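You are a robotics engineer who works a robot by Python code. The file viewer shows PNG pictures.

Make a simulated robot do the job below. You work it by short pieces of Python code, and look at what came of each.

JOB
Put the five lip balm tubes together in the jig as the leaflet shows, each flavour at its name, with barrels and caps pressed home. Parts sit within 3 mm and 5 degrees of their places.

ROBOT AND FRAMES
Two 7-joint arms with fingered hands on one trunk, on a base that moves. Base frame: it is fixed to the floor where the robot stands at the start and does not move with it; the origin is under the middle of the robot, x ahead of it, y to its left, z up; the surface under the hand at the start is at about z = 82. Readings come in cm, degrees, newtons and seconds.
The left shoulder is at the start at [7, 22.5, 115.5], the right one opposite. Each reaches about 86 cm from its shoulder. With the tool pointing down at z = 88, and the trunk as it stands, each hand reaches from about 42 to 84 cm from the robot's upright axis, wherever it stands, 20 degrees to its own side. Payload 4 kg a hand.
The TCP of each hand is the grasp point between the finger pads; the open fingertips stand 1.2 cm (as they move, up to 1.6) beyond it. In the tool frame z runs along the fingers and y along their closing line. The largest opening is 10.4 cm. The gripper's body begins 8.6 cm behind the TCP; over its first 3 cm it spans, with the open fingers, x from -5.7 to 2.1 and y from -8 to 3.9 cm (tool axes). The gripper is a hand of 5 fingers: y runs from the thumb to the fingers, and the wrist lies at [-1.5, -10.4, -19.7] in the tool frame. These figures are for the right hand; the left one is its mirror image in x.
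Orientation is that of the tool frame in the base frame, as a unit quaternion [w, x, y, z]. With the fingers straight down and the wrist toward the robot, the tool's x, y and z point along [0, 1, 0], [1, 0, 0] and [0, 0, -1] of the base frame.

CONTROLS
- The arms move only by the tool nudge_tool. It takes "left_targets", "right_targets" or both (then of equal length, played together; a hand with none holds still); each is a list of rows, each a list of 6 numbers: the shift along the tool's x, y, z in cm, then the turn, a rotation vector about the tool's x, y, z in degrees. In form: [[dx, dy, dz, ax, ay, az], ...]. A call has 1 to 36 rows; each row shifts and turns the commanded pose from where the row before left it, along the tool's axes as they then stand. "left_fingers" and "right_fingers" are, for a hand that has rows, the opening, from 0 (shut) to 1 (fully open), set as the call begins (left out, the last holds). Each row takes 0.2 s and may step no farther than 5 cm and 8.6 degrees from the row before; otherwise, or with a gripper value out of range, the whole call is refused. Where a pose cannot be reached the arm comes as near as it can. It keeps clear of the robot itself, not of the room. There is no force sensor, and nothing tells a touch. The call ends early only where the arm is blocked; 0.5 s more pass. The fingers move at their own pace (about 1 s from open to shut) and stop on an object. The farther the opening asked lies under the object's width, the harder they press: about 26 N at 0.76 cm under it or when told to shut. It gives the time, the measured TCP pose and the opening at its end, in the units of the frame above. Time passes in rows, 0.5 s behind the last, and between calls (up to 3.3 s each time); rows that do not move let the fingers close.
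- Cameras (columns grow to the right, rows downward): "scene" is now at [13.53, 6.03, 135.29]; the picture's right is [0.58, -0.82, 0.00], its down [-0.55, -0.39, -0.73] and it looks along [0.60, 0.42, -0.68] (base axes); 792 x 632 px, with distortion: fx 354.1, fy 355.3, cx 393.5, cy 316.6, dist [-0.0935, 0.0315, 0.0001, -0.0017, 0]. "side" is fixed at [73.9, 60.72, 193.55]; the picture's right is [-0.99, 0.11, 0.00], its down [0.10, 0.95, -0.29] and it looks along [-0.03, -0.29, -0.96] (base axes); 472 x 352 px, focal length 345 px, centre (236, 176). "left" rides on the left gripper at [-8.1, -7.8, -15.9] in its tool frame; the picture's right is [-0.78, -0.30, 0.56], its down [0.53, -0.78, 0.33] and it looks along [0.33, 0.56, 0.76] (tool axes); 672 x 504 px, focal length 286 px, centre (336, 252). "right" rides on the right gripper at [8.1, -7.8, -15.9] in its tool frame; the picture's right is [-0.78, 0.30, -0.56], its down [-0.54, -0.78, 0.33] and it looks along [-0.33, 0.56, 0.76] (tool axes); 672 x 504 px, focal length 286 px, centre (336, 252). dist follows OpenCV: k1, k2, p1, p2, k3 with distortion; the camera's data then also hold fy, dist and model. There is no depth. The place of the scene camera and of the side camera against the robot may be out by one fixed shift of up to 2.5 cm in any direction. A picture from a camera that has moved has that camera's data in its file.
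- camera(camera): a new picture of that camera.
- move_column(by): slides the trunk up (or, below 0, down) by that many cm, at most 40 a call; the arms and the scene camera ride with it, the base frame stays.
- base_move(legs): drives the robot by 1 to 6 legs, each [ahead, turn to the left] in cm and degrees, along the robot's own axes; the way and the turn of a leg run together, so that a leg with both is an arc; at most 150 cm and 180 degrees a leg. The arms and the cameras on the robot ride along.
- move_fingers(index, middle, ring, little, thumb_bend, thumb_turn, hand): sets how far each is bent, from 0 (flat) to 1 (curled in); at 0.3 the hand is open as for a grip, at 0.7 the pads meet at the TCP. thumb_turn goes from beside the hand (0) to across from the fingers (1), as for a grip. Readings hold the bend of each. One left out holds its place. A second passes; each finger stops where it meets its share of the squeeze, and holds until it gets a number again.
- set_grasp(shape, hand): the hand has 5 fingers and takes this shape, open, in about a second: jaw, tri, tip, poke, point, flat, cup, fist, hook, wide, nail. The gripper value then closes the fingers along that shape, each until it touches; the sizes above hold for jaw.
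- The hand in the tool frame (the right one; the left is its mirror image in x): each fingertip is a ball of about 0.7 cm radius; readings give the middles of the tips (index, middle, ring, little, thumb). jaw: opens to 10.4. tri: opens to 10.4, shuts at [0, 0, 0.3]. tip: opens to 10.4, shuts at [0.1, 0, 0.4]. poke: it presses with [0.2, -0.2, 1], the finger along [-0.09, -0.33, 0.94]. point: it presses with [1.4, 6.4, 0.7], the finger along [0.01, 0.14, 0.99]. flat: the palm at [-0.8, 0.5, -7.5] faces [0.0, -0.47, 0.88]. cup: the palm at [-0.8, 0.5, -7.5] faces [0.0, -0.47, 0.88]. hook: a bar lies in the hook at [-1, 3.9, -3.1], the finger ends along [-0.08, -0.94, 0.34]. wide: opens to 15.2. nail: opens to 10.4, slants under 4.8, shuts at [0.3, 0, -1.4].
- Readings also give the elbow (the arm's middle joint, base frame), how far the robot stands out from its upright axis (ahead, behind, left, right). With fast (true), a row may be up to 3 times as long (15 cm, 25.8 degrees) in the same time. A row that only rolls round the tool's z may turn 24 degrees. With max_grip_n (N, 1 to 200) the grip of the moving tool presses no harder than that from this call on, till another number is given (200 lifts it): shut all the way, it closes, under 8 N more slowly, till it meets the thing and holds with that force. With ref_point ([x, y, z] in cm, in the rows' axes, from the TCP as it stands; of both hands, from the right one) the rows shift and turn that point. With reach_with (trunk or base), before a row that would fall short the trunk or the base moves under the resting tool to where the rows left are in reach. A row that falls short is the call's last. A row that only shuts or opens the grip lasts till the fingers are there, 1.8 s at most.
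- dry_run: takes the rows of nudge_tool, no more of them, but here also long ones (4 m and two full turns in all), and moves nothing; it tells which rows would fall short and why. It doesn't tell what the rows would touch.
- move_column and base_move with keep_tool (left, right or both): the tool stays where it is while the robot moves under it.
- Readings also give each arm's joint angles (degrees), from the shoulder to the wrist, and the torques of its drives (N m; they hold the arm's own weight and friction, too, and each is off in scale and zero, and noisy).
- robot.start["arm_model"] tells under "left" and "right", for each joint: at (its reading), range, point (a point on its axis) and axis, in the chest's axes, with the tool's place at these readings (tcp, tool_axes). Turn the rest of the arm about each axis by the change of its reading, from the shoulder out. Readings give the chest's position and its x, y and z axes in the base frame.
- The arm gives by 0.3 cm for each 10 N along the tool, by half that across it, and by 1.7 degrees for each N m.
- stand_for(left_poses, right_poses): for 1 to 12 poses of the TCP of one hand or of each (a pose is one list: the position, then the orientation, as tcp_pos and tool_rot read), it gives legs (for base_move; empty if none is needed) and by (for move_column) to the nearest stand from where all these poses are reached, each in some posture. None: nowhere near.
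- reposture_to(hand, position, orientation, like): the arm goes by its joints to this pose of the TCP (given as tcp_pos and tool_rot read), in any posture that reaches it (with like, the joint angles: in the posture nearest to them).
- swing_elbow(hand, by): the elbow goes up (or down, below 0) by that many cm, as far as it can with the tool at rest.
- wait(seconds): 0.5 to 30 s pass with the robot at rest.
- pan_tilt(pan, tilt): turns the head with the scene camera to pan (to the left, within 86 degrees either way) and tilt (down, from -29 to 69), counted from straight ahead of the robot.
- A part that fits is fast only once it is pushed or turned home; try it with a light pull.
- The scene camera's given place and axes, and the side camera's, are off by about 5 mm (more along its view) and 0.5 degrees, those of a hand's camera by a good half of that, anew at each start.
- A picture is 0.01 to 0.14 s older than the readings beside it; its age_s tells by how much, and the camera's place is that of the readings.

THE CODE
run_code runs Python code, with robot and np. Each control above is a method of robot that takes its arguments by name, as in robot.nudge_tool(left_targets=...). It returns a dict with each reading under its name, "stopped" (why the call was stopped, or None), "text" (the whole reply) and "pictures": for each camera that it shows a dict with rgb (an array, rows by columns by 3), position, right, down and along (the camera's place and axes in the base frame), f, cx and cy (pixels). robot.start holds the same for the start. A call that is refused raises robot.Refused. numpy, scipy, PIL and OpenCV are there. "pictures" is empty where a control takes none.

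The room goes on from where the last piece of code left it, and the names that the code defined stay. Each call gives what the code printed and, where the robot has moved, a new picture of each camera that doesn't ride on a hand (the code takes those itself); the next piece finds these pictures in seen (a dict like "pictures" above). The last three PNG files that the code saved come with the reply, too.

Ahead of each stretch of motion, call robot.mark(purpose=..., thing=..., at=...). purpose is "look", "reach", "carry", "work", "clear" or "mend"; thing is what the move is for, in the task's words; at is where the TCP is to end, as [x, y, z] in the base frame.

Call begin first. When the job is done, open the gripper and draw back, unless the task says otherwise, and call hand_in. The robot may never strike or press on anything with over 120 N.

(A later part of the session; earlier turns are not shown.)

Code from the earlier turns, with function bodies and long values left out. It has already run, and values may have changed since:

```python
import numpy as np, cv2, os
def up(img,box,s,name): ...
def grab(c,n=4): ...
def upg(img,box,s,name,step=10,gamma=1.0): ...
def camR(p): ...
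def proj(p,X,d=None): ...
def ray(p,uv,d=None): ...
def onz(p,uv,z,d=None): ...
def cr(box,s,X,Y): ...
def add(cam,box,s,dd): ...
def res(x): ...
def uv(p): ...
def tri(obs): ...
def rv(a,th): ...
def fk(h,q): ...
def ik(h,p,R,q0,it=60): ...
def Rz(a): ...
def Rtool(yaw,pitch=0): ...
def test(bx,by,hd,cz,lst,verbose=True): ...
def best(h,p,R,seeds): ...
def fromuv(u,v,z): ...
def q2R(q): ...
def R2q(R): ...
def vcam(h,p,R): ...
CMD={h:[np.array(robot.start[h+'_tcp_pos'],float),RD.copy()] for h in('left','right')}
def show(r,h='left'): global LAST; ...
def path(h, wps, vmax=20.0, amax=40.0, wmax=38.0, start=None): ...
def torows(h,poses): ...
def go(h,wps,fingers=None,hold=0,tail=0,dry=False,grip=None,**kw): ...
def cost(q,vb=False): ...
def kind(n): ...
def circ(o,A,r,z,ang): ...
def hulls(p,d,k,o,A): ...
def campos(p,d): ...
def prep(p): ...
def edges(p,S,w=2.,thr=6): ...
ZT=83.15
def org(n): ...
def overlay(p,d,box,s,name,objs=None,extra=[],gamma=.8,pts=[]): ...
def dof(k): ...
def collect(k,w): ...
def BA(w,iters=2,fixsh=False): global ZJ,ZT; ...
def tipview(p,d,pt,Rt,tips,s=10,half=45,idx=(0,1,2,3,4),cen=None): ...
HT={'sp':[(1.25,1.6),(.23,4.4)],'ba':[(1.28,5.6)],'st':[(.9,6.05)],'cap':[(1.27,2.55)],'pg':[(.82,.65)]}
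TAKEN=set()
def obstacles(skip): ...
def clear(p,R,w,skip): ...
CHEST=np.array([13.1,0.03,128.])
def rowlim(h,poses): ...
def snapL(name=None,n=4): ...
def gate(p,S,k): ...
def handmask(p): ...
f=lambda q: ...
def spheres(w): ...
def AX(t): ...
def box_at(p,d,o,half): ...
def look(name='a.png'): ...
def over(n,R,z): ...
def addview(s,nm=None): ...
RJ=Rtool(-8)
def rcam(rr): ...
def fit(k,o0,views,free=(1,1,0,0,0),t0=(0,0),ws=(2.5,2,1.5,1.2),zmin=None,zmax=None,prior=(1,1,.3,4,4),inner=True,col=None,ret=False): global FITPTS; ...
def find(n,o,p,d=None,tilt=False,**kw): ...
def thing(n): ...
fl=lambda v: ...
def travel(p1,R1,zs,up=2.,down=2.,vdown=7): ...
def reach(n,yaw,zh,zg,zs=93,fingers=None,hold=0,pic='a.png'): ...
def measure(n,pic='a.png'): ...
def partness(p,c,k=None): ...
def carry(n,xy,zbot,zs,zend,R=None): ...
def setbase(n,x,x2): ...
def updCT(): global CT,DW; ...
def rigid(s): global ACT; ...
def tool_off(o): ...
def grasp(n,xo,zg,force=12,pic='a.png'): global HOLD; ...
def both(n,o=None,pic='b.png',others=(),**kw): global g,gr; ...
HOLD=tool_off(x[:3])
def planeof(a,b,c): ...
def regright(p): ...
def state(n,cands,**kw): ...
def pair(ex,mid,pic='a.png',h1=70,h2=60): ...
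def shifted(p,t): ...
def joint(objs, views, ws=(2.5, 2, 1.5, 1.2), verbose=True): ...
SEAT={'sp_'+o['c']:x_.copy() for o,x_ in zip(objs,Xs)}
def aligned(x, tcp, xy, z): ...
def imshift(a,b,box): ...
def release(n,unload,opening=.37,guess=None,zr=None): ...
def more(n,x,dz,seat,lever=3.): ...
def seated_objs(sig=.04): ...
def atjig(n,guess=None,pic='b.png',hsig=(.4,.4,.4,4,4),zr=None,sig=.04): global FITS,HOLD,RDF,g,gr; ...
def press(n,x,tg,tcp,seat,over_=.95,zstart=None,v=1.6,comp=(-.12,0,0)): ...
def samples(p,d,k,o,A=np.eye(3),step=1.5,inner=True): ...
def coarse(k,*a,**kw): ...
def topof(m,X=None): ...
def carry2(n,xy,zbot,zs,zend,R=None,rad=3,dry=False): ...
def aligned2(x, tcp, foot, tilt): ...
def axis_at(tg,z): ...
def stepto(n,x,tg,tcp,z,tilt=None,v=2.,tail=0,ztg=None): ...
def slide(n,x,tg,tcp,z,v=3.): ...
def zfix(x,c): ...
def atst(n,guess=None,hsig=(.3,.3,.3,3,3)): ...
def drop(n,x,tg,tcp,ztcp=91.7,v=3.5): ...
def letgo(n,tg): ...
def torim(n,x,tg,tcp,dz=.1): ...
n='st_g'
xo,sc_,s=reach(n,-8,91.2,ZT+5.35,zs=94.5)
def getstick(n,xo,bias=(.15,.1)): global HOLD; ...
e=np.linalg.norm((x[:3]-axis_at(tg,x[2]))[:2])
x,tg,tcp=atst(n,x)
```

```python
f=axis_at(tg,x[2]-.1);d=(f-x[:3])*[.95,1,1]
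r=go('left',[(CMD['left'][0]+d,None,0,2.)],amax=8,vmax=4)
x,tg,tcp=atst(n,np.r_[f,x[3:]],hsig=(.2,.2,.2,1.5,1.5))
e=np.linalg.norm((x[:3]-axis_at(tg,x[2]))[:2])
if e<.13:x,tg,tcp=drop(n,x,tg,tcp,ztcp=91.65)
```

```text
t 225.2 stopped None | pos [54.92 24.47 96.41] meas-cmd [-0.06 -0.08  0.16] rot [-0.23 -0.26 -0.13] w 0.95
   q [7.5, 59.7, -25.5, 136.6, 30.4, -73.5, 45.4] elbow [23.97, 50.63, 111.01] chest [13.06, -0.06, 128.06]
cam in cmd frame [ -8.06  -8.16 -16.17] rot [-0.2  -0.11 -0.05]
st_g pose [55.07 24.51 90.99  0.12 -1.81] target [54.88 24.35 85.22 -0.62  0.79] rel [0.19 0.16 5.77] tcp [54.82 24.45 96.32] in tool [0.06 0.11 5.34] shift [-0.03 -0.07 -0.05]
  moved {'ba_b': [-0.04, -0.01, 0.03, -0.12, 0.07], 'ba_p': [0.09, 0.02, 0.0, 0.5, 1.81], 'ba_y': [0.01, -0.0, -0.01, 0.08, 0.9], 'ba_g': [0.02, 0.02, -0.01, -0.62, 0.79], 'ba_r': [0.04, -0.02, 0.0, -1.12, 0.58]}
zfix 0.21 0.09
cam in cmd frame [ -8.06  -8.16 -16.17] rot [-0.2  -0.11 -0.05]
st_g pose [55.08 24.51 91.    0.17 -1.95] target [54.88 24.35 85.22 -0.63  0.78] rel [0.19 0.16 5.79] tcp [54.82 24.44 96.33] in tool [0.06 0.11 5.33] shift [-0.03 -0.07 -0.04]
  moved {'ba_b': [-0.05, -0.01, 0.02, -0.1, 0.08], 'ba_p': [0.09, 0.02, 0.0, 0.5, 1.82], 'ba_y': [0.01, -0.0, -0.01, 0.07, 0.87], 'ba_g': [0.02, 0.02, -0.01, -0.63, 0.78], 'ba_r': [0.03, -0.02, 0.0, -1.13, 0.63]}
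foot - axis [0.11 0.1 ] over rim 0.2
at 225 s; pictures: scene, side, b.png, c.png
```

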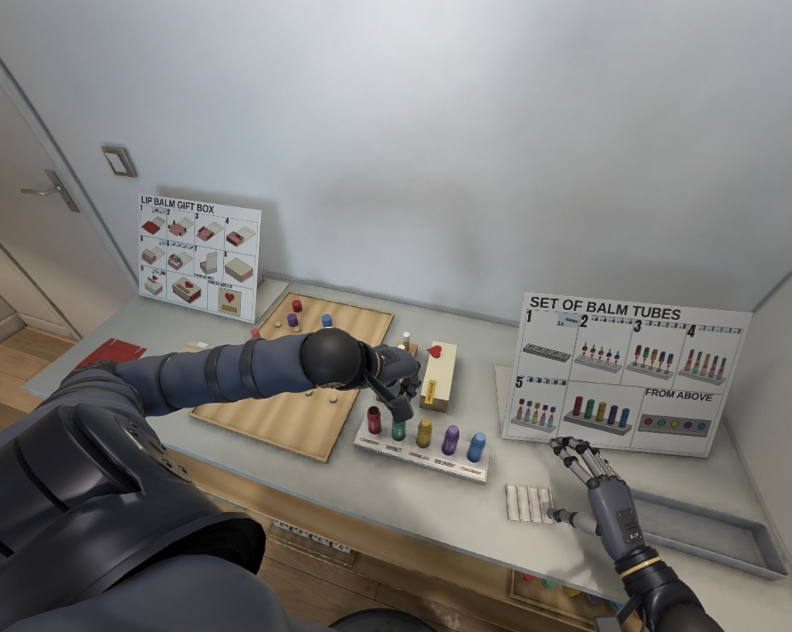

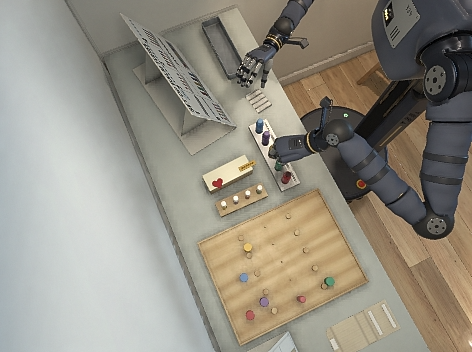

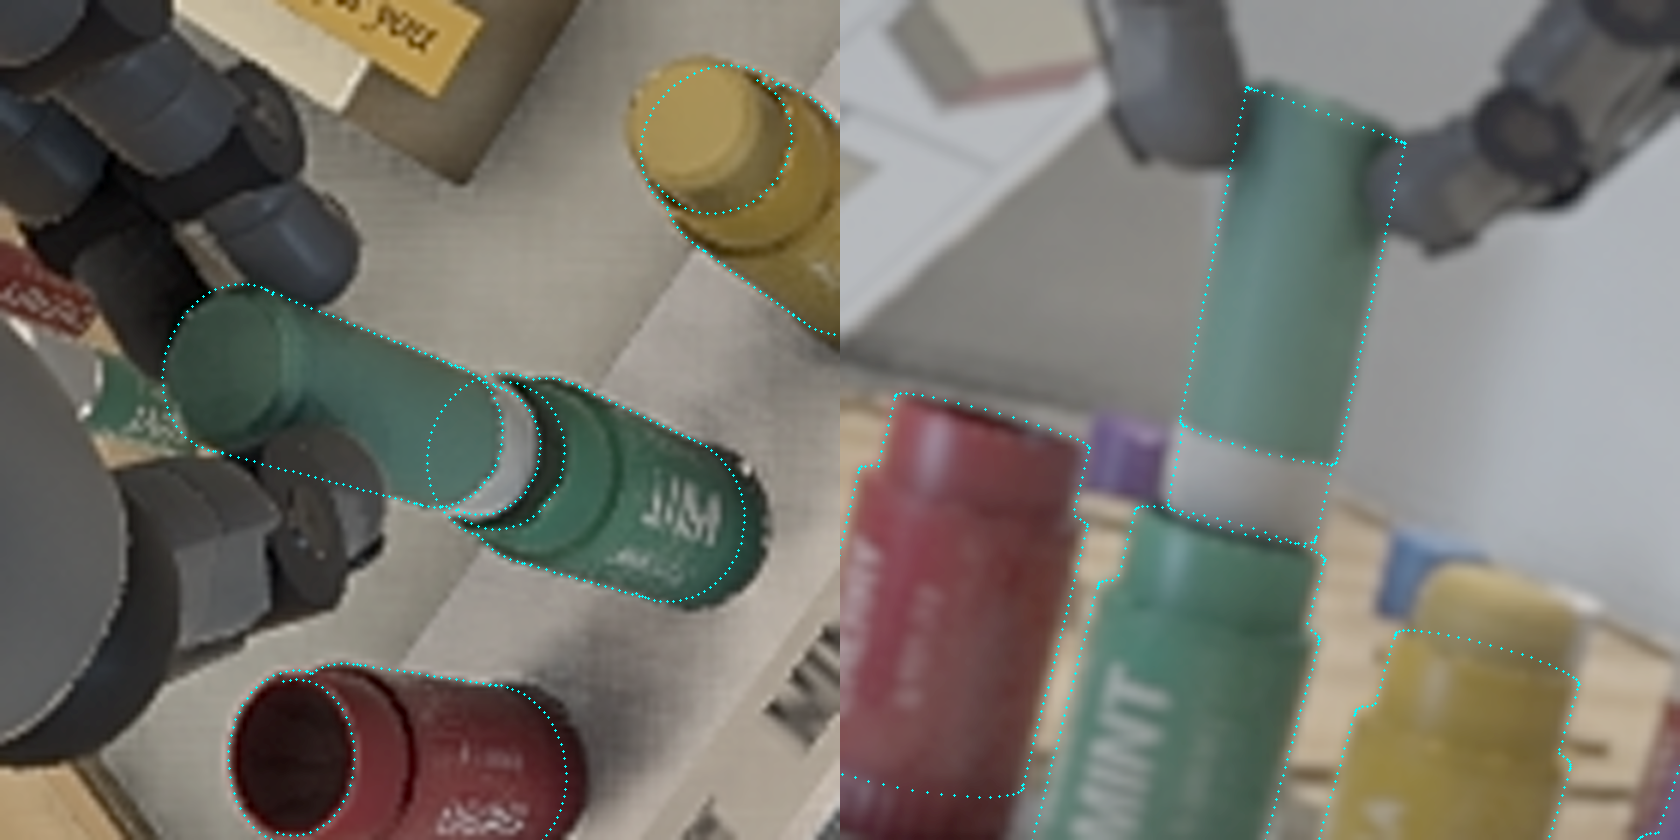

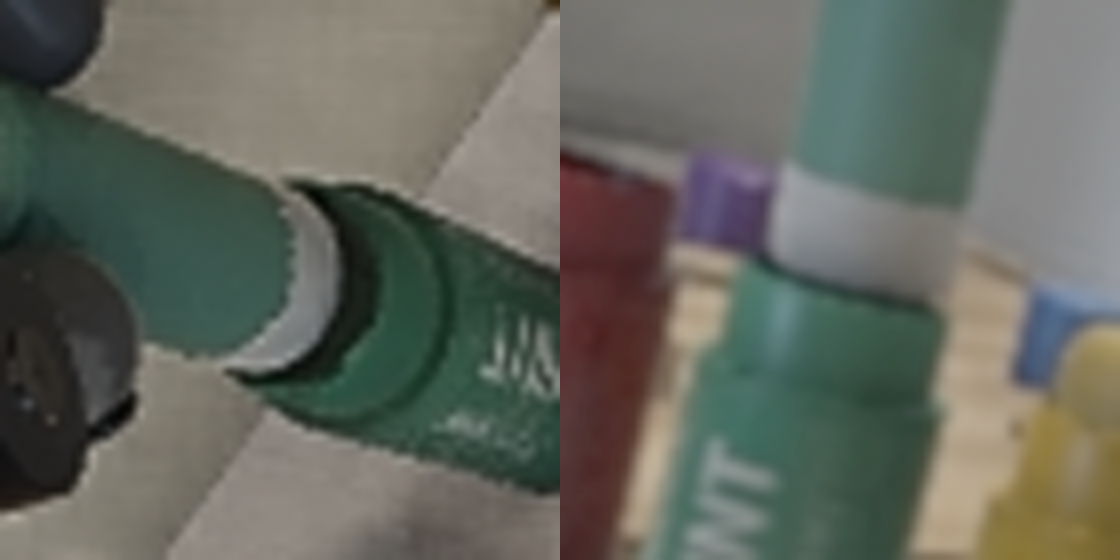

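```python
def drop(n,x,tg,tcp,ztcp=91.7,v=3.5):
    z=x[2]-(tcp[2]-ztcp)
    p0,_=aligned2(x,tcp,axis_at(tg,x[2]-.1),x[3:]);p1,_=aligned2(x,tcp,axis_at(tg,x[2]-.7),x[3:]);p2,R=aligned2(x,tcp,axis_at(tg,z),tg[3:])
    r=go('left',[(p0,None,.04,1.),(p1,None,.1,1.5),(p2,R,0,v)],amax=8,wmax=10,vmax=5);assert not r['stopped']
    x,tg,tcp=atjig(n,np.r_[axis_at(tg,z+.1),tg[3:]],hsig=(.1,.1,.5,1,1),zr=(90.9-z,9))
    return x,tg,tcp
x,tg,tcp=drop(n,x,tg,tcp,ztcp=91.65)
```

```text
t 227.6 stopped None | pos [54.93 24.36 91.7 ] meas-cmd [-0.12 -0.12  0.12] rot [ 0.01 -0.59 -0.18] w 0.84
   q [4.8, 57.0, -28.5, 130.9, 27.2, -68.7, 43.8] elbow [23.26, 49.91, 109.59] chest [13.04, -0.08, 128.06]
cam in cmd frame [ -8.23  -8.34 -16.03] rot [ 0.01 -0.53 -0.11]
st_g pose [54.85 24.32 86.38  0.04  0.22] target [54.82 24.35 85.23 -0.79  0.32] rel [ 0.02 -0.03  1.15] tcp [54.84 24.37 91.61] in tool [-0.01  0.08  5.22] shift [-0.05 -0.02 -0.07]
  moved {'ba_b': [-0.02, 0.01, 0.03, 0.17, 0.04], 'ba_p': [0.09, 0.03, 0.01, 0.39, 1.85], 'ba_y': [0.03, 0.01, -0.0, -0.14, 0.67], 'ba_g': [-0.04, 0.02, 0.0, -0.79, 0.32], 'ba_r': [0.03, -0.0, -0.01, -0.83, 0.56]}
at 228 s; pictures: scene, side, b.png
```

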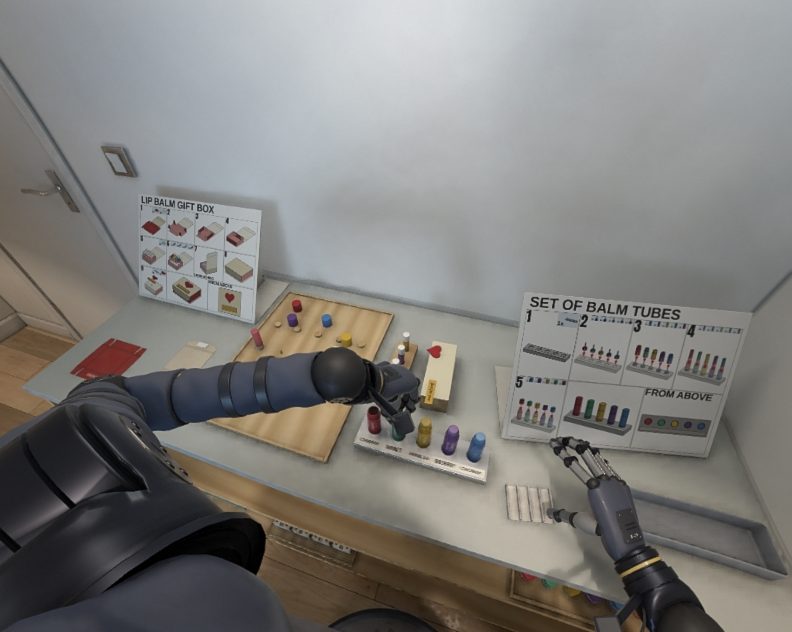

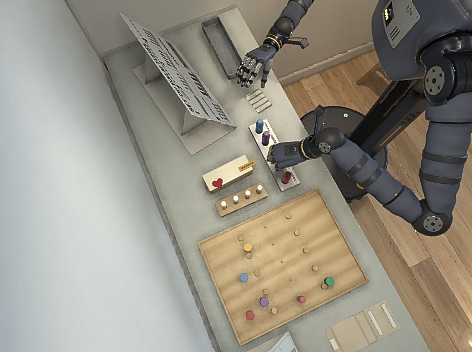

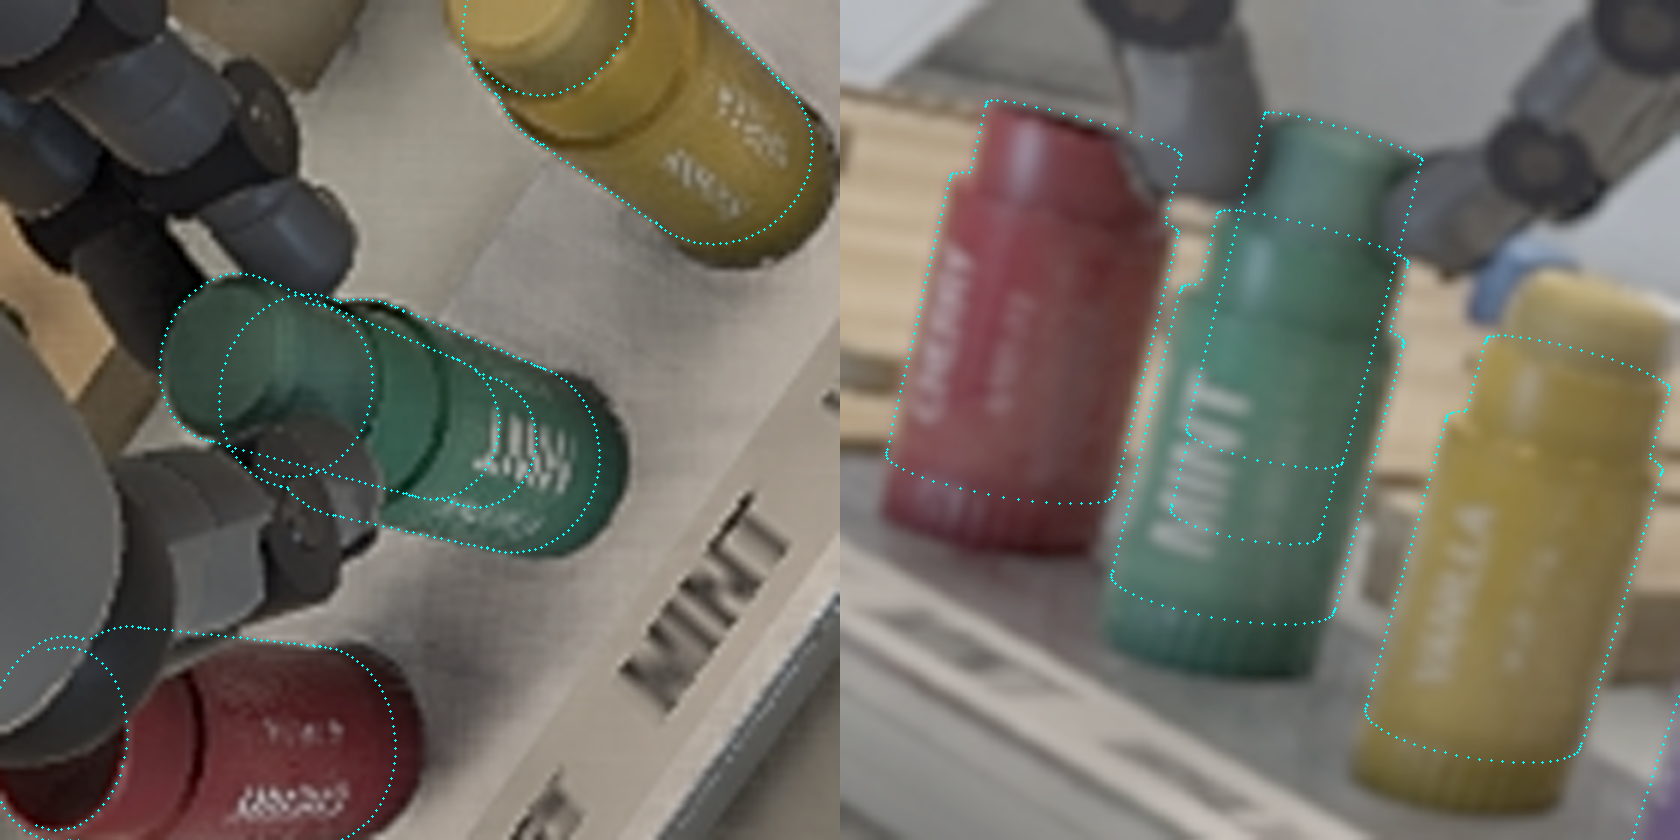

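```python
x,tg,tcp=letgo(n,tg)
assert x[2]-tg[2]<.75,x
n='st_r'
R=Rtool(25);print(clear(over(n,R,ZT+5.2),R,3.9,TAKEN|{n}))
xo,sc_,s=reach(n,25,91.2,ZT+5.35,zs=94.5)
```

```text
t 229.3 stopped None | pos [55.01 24.35 91.65] meas-cmd [-0.04 -0.13  0.07] rot [-0.13 -0.26 -0.18] w 3.74
   q [4.9, 57.0, -28.5, 130.6, 27.8, -68.6, 43.7] elbow [23.26, 49.91, 109.59] chest [13.07, -0.05, 128.06]
cam in cmd frame [ -8.02  -8.32 -15.92] rot [-0.24 -0.02 -0.06]
st_g pose [54.8  24.32 85.76 -0.34  0.07] target [54.83 24.37 85.23 -0.6   0.59] rel [-0.02 -0.05  0.52] tcp [54.84 24.4  91.52] in tool [-0.    0.1   5.77] shift [ 0.01 -0.07 -0.03]
  moved {'ba_b': [-0.03, 0.02, 0.03, -0.16, 0.25], 'ba_p': [0.1, 0.05, 0.02, 0.32, 1.95], 'ba_y': [0.02, 0.03, -0.01, -0.23, 0.93], 'ba_g': [-0.03, 0.04, 0.0, -0.6, 0.59], 'ba_r': [0.03, -0.01, -0.0, -0.23, 0.41]}
(np.float64(5.784652733387793), 'pg_9')
t 233.1 stopped None | pos [54.36 66.44 91.41] meas-cmd [-0.18 -0.17  0.21] rot [-0.16 -0.04  0.  ] w 3.74
   q [-33.9, 108.5, -24.8, 83.2, 47.1, -0.4, 80.6] elbow [27.09, 54.11, 135.11] chest [13.18, 0.07, 128.12]
cam in cmd frame [ -7.99  -8.18 -16.02] rot [-0.23  0.02 -0.05]
st_r found [54.64 66.64 83.09] shift [0.14 0.02] [(151, 0.15)] 0.94 tool [0.04 0.28 8.12]
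at 233 s; pictures: scene, side, b.png, a.png
```

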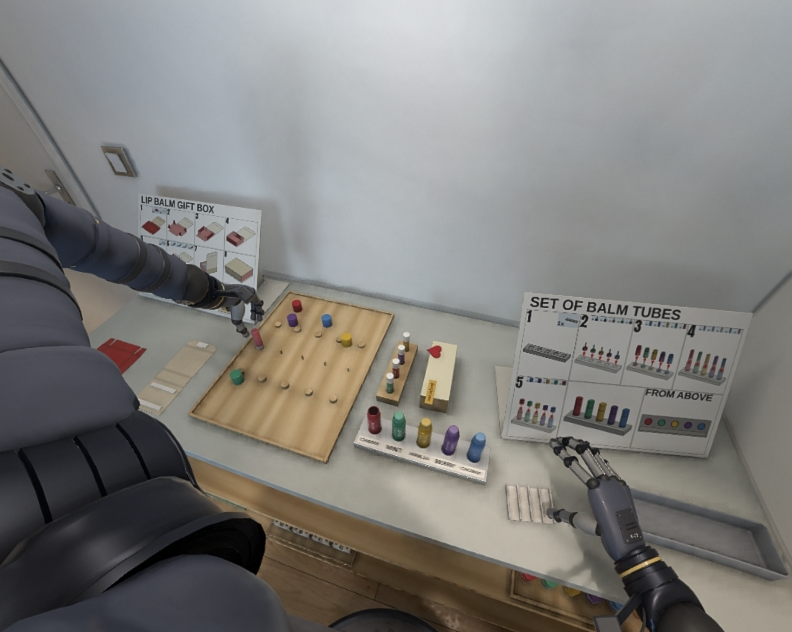

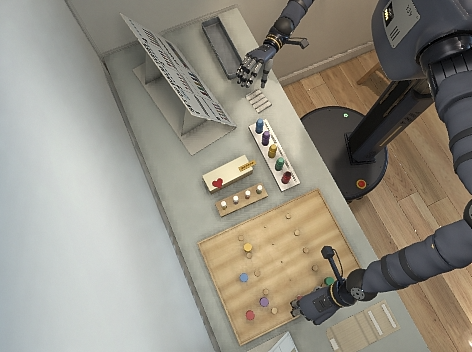

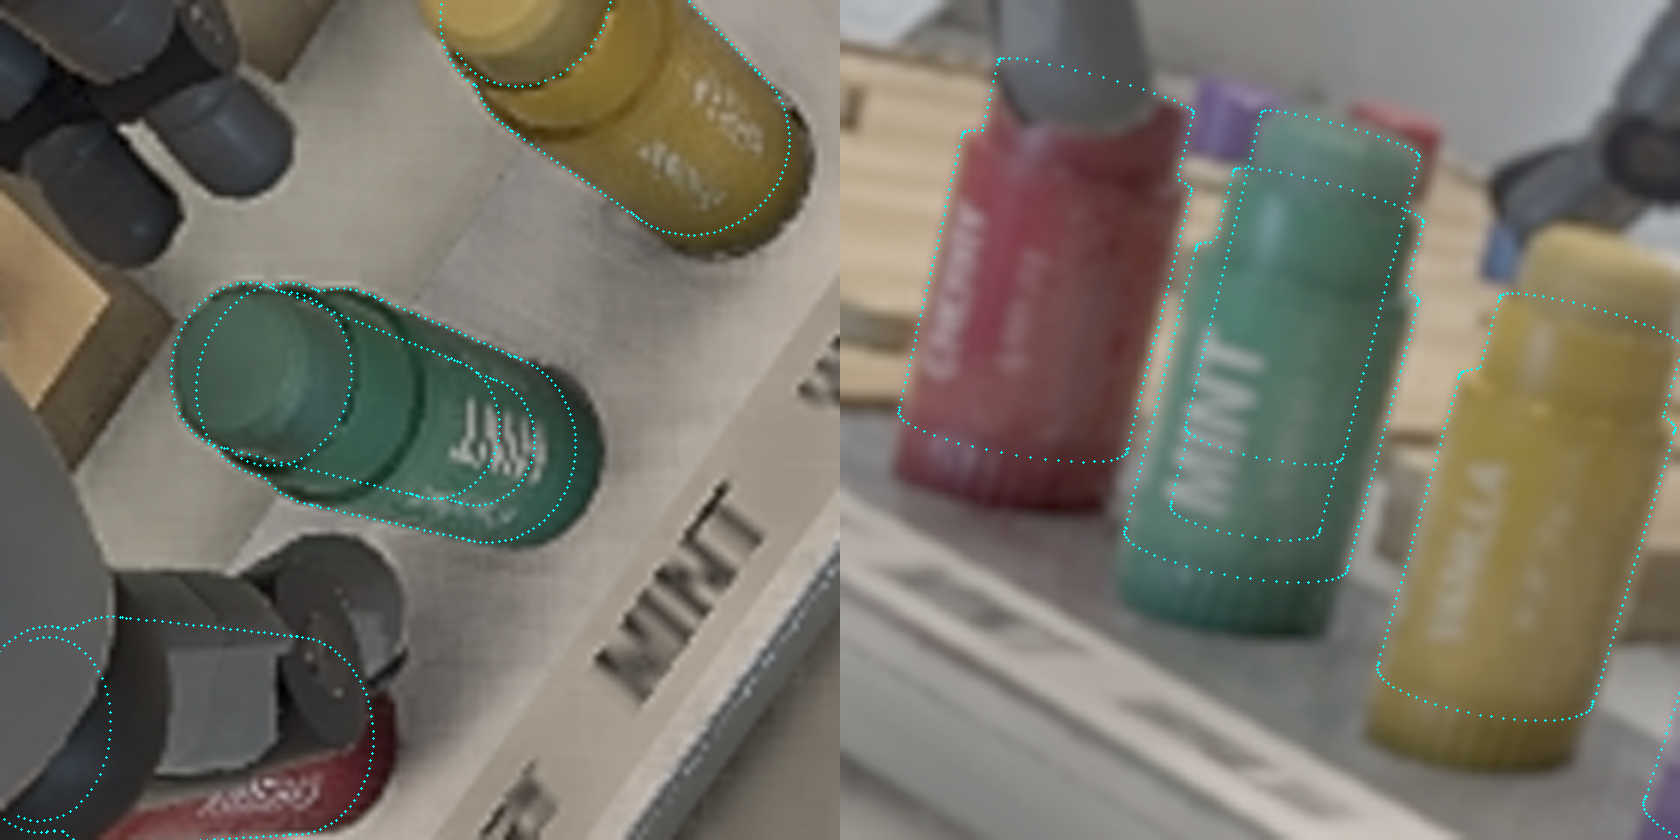

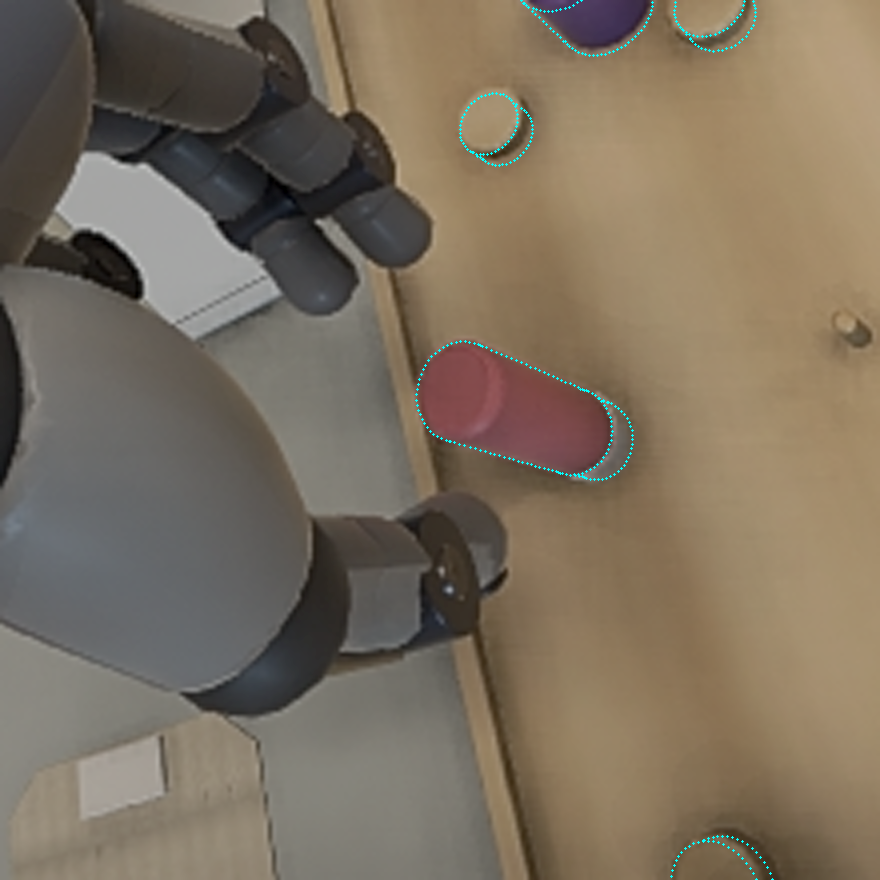

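```python
def carry2(n,xy,zbot,zs,zend,R=None,rad=3,dry=False):
    R=RJ if R is None else R;tgt=np.r_[xy,zbot]-R@HOLD;p0=CMD['left'][0];zt=max(zs,tgt[2]+1.2)
    w=[(p0+[0,0,1.5],None,0,6),(np.r_[p0[:2],zs],None,rad,15),(np.r_[tgt[:2],zt],R,1.1),(tgt,R,0,3.5)]
    d=robot.dry_run(left_targets=torows('left',path('left',w)))['text'];assert 'every row' in d,d
    if dry:return
    robot.mark(purpose='carry',thing=thing(n),at=fl([tgt[0],tgt[1],zend+HOLD[2]]))
    r=go('left',w,tail=1);assert not r['stopped']
x,tg,tcp=getstick(n,xo,bias=(.1,.05))
```

```text
t 234.3 stopped None | pos [54.67 66.64 88.46] meas-cmd [-0.14 -0.08  0.17] rot [-0.25  0.03  0.  ] w 3.74
   q [-45.6, 104.8, -12.7, 79.4, 46.1, -1.1, 79.1] elbow [27.02, 54.48, 132.34] chest [13.19, 0.08, 128.12]
t 236.0 stopped None | pos [54.66 66.62 88.49] meas-cmd [-0.15 -0.1   0.2 ] rot [-0.16 -0.04  0.  ] w 0.88
   q [-45.4, 104.8, -12.8, 79.4, 46.0, -1.2, 79.1] elbow [27.15, 54.32, 132.28] chest [13.17, 0.05, 128.12]
cam in cmd frame [ -7.9   -7.96 -16.05] rot [-0.23 -0.09 -0.07]
st_r held [ 0.09 -0.12  5.23] tilt [0.34 0.34] [(141, 0.16)] 0.77 tips [[-0.96, 1.05, 0.49], [0.93, 1.19, 0.4], [0.02, -1.48, 0.25]]
foot in tool [ 0.12 -0.13  5.5 ]
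t 240.3 stopped None | pos [52.98 28.94 96.77] meas-cmd [-0.49 -0.03  0.07] rot [-0.33 -0.14 -0.19] w 1.03
   q [-49.0, 106.7, 15.4, 136.8, 26.3, -43.5, 82.6] elbow [28.99, 53.98, 132.97] chest [13.13, 0.09, 128.16]
cam in cmd frame [ -8.15  -8.29 -15.97] rot [-0.28 -0.27 -0.1 ]
st_r pose [52.97 28.79 91.44 -0.4   0.62] target [53.22 29.04 85.25 -0.69  0.67] rel [-0.25 -0.25  6.19] tcp [53.11 28.81 96.58] in tool [-0.02 -0.17  5.13] shift [-0.18 -0.06 -0.13]
  moved {'ba_b': [-0.05, -0.01, 0.02, -0.3, 0.21], 'ba_p': [0.1, 0.03, 0.01, 0.44, 1.69], 'ba_y': [0.02, -0.0, -0.01, 0.05, 0.71], 'ba_g': [-0.05, 0.01, -0.01, -0.3, 0.5], 'ba_r': [0.03, 0.03, -0.0, -0.69, 0.67]}
zfix 0.31 0.06
foot - axis [-0.32 -0.33] over rim 0.6
at 240 s; pictures: scene, side, a.png, b.png, c.png
```

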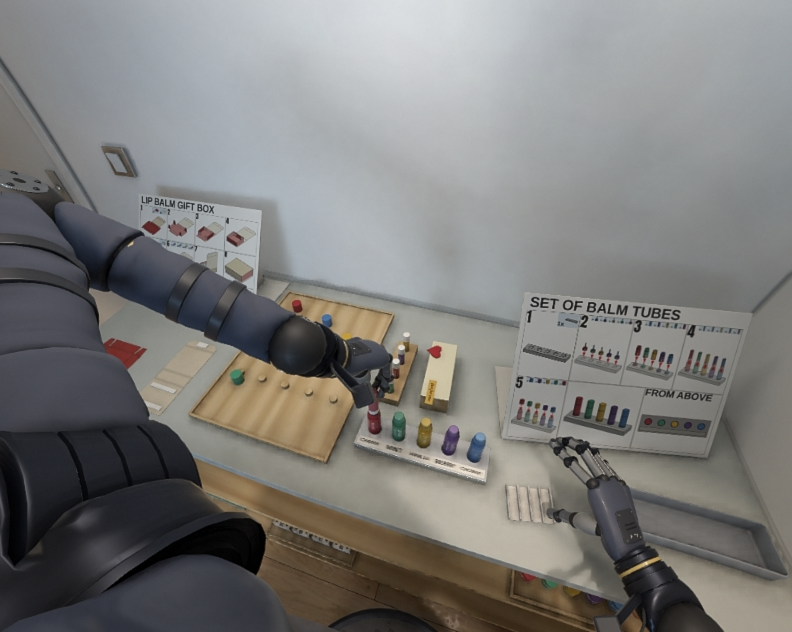

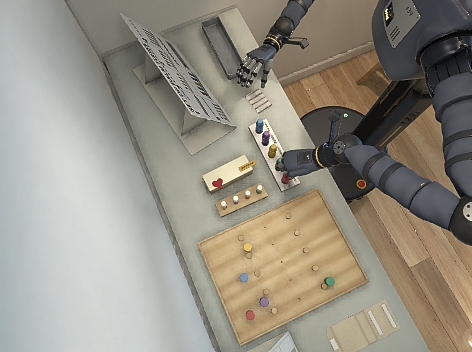

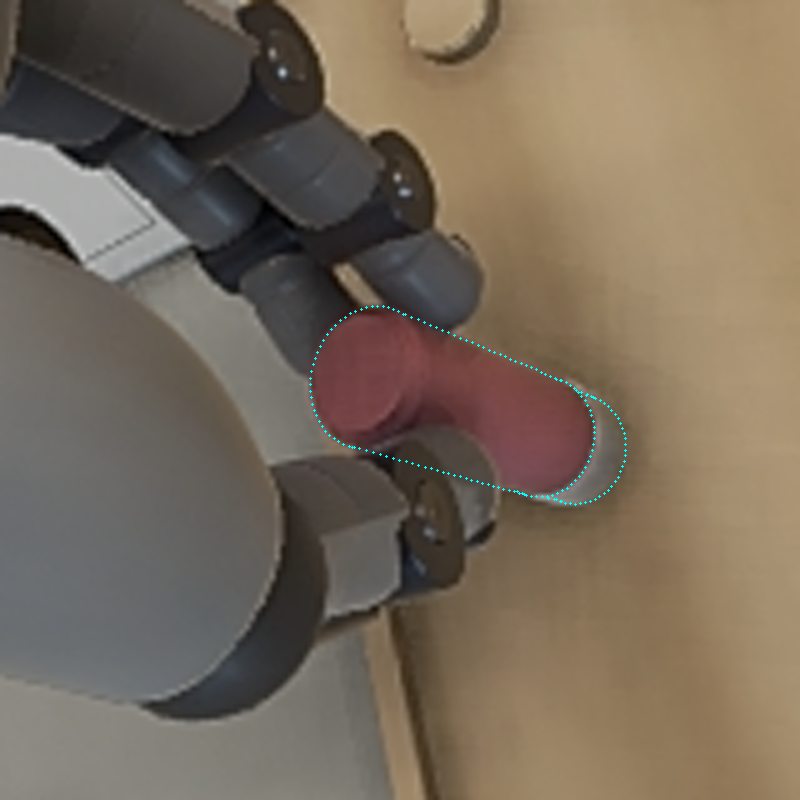

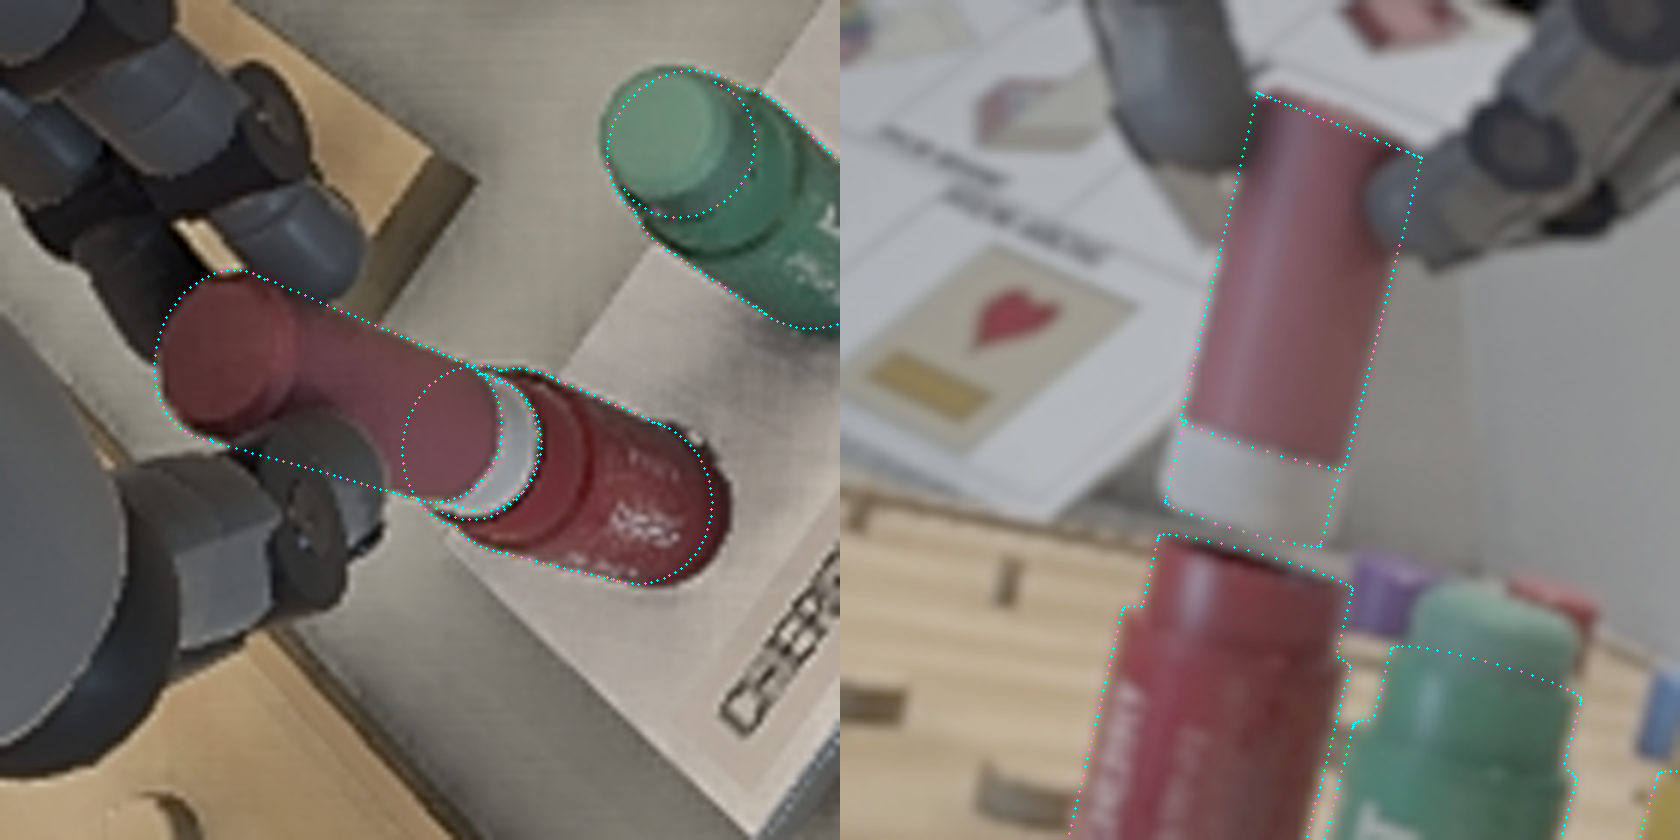

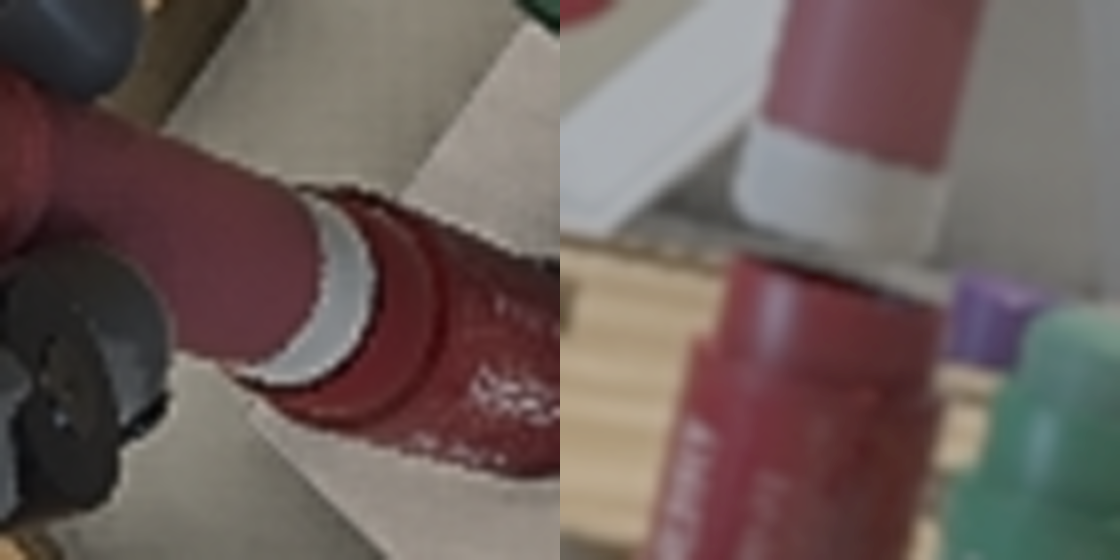

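```python
x,tg,tcp=torim(n,x,tg,tcp,dz=.12)
e=np.linalg.norm((x[:3]-axis_at(tg,x[2]))[:2])
if e<.16:x,tg,tcp=drop(n,x,tg,tcp,ztcp=91.65)
```

```text
t 241.4 stopped None | pos [53.56 29.08 96.49] meas-cmd [-0.23 -0.21  0.27] rot [-0.26 -0.23 -0.19] w 1.03
   q [-50.1, 107.1, 15.9, 135.6, 25.8, -42.5, 83.0] elbow [29.16, 53.9, 133.31] chest [13.18, 0.04, 128.16]
cam in cmd frame [ -8.17  -8.08 -16.13] rot [-0.31 -0.28 -0.18]
st_r pose [53.43 29.07 91.05 -0.42  0.75] target [53.22 29.05 85.26 -0.47  0.61] rel [0.22 0.01 5.79] tcp [53.58 29.09 96.2 ] in tool [-0.02 -0.17  5.15] shift [-0.16 -0.06 -0.13]
  moved {'ba_b': [-0.05, 0.01, 0.02, 0.22, 0.03], 'ba_p': [0.09, 0.02, 0.01, 0.42, 1.65], 'ba_y': [0.03, -0.02, 0.0, -0.21, 0.64], 'ba_g': [-0.05, 0.01, -0.0, -0.48, 0.59], 'ba_r': [0.03, 0.04, -0.0, -0.47, 0.61]}
zfix 0.29 0.06
foot - axis [ 0.15 -0.03] over rim 0.2
t 244.1 stopped None | pos [53.35 28.96 91.75] meas-cmd [-0.23 -0.33  0.08] rot [-0.21 -0.09 -0.19] w 1.05
   q [-61.1, 115.4, 15.2, 131.5, 8.8, -40.7, 102.2] elbow [33.76, 52.22, 133.19] chest [13.16, 0.06, 127.99]
cam in cmd frame [ -8.26  -8.15 -16.  ] rot [-0.19 -0.03 -0.18]
st_r pose [53.23 29.   86.47  0.46  0.5 ] target [53.22 29.03 85.25 -0.33  0.63] rel [ 0.01 -0.04  1.22] tcp [53.4  28.99 91.58] in tool [ 0.01 -0.18  5.11] shift [-0.04 -0.14 -0.1 ]
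  moved {'ba_b': [-0.03, 0.01, 0.02, -0.03, 0.05], 'ba_p': [0.1, 0.04, 0.01, 0.47, 1.64], 'ba_y': [0.02, -0.01, 0.01, -0.32, 0.82], 'ba_g': [-0.04, 0.02, -0.0, -0.29, 0.54], 'ba_r': [0.03, 0.02, -0.01, -0.33, 0.63]}
at 244 s; pictures: scene, side, c.png, b.png
```

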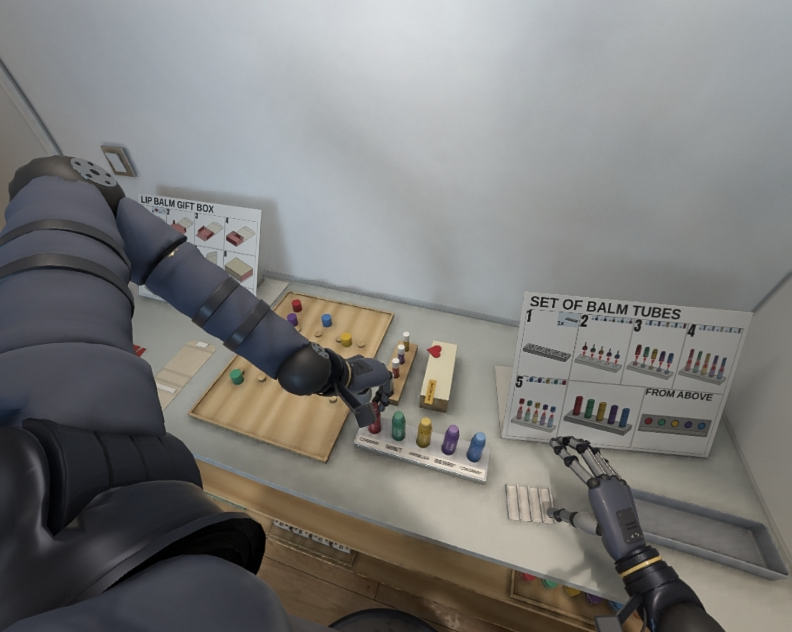

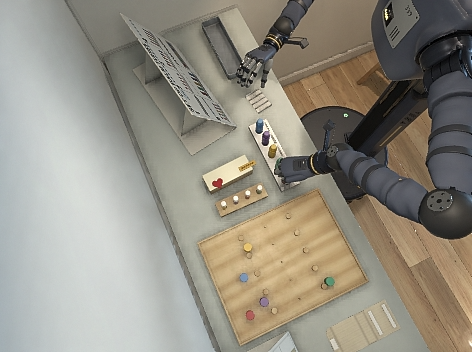

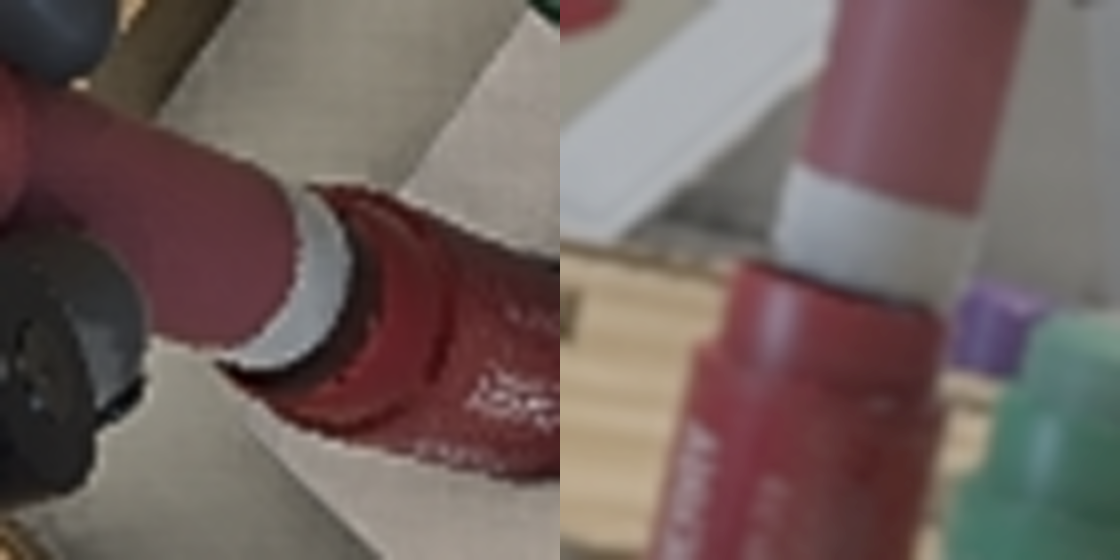

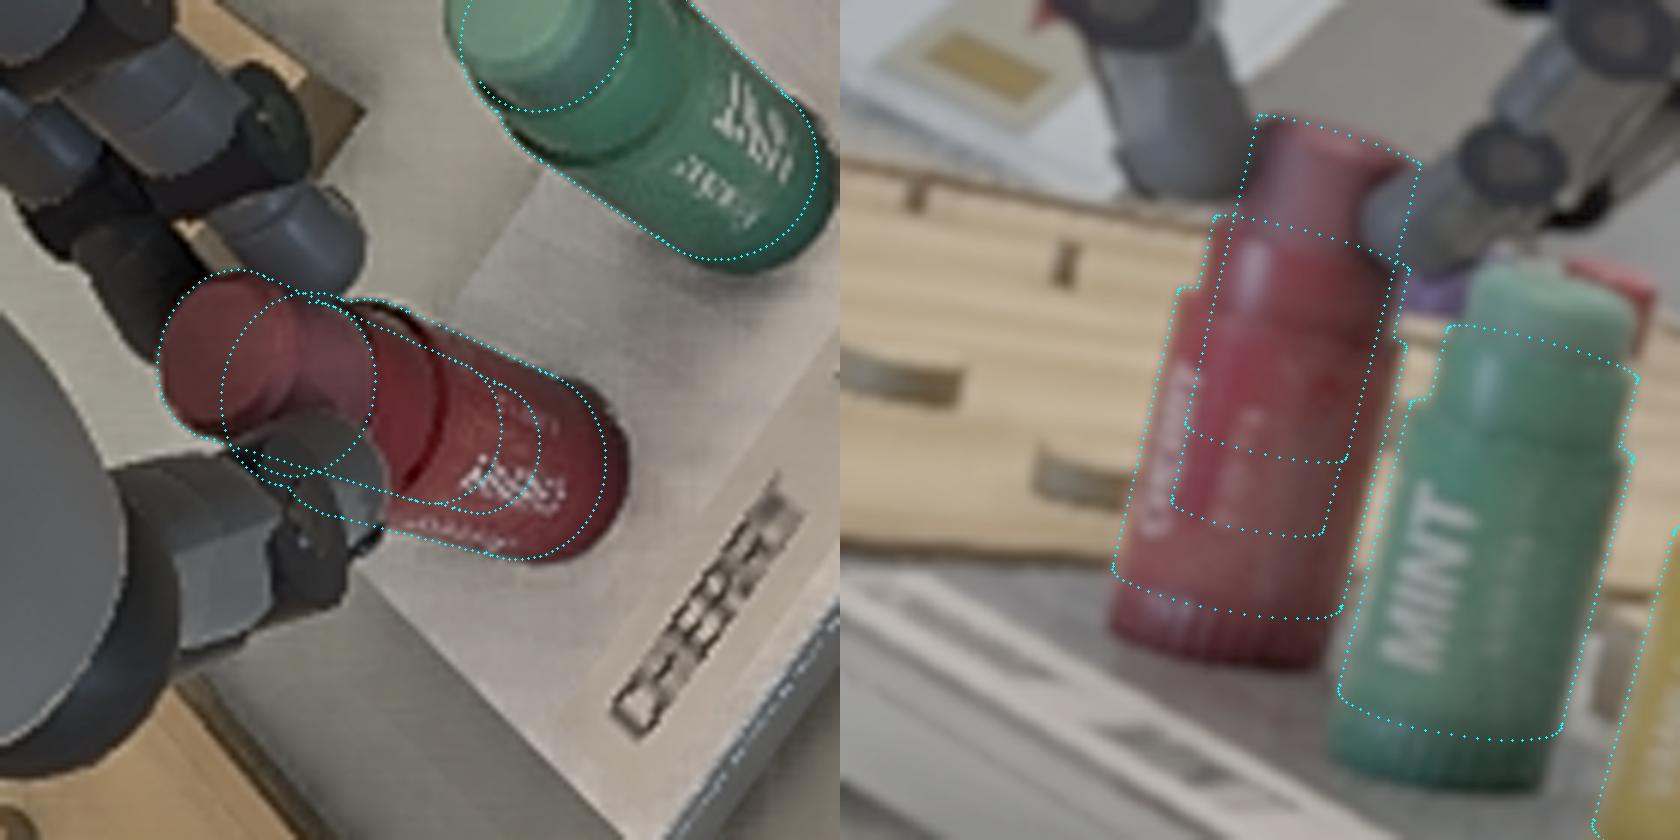

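```python
x,tg,tcp=letgo(n,tg)
for k_ in FITS:
    if k_.startswith('ba'):print(k_,SEAT[k_].round(2),FITS[k_].round(2))
T_=set(TAKEN)
for c in 'bpygr':
    m='cap_'+c;out=[]
    for yaw in (-8,0,10,20,30,40,50):
        R=Rtool(yaw);p=over(m,R,ZT+2.0);cl=clear(p,R,3.9,T_|{m});q,e,mm=ik('left',p-CHEST,R,[20,40,-10,70,30,-50,0]);out.append((yaw,round(float(cl[0]),1),cl[1],round(float(e),1),round(float(q[3]))))
    print(m,p.round(1),out);T_.add(m)
print(HT)
```

```text
t 245.6 stopped None | pos [53.35 29.   91.7 ] meas-cmd [-0.23 -0.29  0.03] rot [-0.28 -0.   -0.19] w 3.85
   q [-61.3, 115.4, 15.3, 131.5, 8.7, -40.6, 102.2] elbow [33.76, 52.22, 133.19] chest [13.14, 0.08, 128.0]
cam in cmd frame [ -8.22  -8.16 -15.95] rot [-0.2  -0.02 -0.15]
st_r pose [53.18 29.04 85.73 -0.31  0.2 ] target [53.2  29.04 85.25 -0.38  0.53] rel [-0.02  0.    0.48] tcp [53.37 29.02 91.53] in tool [ 0.02 -0.21  5.8 ] shift [-0.06 -0.13 -0.12]
  moved {'ba_b': [-0.04, -0.01, 0.01, -0.1, -0.03], 'ba_p': [0.09, 0.04, 0.02, 0.57, 1.67], 'ba_y': [0.01, -0.01, 0.0, -0.18, 0.77], 'ba_g': [-0.06, 0.03, 0.0, -0.17, 0.49], 'ba_r': [0.02, 0.03, -0.0, -0.38, 0.53]}
ba_b [59.74 10.08 85.14 -0.    0.51] [59.7  10.07 85.16 -0.1  -0.03]
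ba_p [58.   14.69 85.22  0.17  1.95] [58.09 14.74 85.23  0.57  1.67]
ba_y [56.5  19.55 85.18 -0.17  1.11] [56.51 19.54 85.18 -0.18  0.77]
ba_g [54.86 24.33 85.23 -0.96  1.3 ] [54.8  24.36 85.23 -0.17  0.49]
ba_r [53.19 29.01 85.26 -0.43  0.74] [53.2  29.04 85.25 -0.38  0.53]
cap_b [70.7 58.7 85.1] [(-8, 0.8, 'pg_2', 0.0, 44), (0, 0.6, 'pg_2', 0.0, 50), (10, 0.6, 'pg_2', 0.0, 56), (20, 0.7, 'pg_2', 0.0, 60), (30, 0.9, 'pg_2', 0.0, 62), (40, 1.2, 'pg_2', 0.0, 63), (50, 1.5, 'pg_2', 0.0, 63)]
cap_p [65.4 66.3 85.1] [(-8, 1.1, 'cap_r', 0.0, 30), (0, 0.6, 'cap_r', 0.0, 39), (10, 0.2, 'cap_r', 0.0, 47), (20, 0.0, 'cap_r', 0.0, 53), (30, 0.1, 'cap_r', 0.0, 57), (40, 0.4, 'cap_r', 0.0, 59), (50, 0.4, 'pg_3', 0.0, 60)]
cap_y [68.4 49.7 85.1] [(-8, 1.0, 'pg_0', 0.0, 73), (0, 1.3, 'pg_0', 0.0, 76), (10, 1.6, 'pg_1', 0.0, 79), (20, 1.3, 'pg_1', 0.0, 82), (30, 1.0, 'pg_1', 0.0, 83), (40, 0.7, 'pg_1', 0.0, 83), (50, 0.5, 'pg_1', 0.0, 82)]
cap_g [44.7 62.6 85.1] [(-8, 0.5, 'pg_9', 0.0, 82), (0, 0.5, 'pg_9', 0.0, 86), (10, 0.5, 'pg_9', 0.0, 90), (20, 0.5, 'pg_9', 0.0, 94), (30, 0.5, 'pg_9', 0.0, 97), (40, 0.5, 'pg_9', 0.0, 99), (50, 0.5, 'pg_9', 0.0, 101)]
cap_r [70.1 69.5 85.1] [(-8, 3.5, 'pg_4', 2.8, 2), (0, 3.4, 'pg_4', 1.9, 4), (10, 3.4, 'pg_4', 0.9, 7), (20, 3.6, 'pg_4', 0.1, 7), (30, 3.9, 'pg_4', 0.0, 25), (40, 4.1, 'pg_3', 0.0, 31), (50, 4.1, 'pg_3', 0.0, 33)]
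{'sp': [(1.25, 1.6), (0.23, 4.4)], 'ba': [(1.28, 5.6)], 'st': [(0.9, 6.05)], 'cap': [(1.27, 2.55)], 'pg': [(0.85, 0.6)]}
at 246 s; pictures: scene, side, b.png
```

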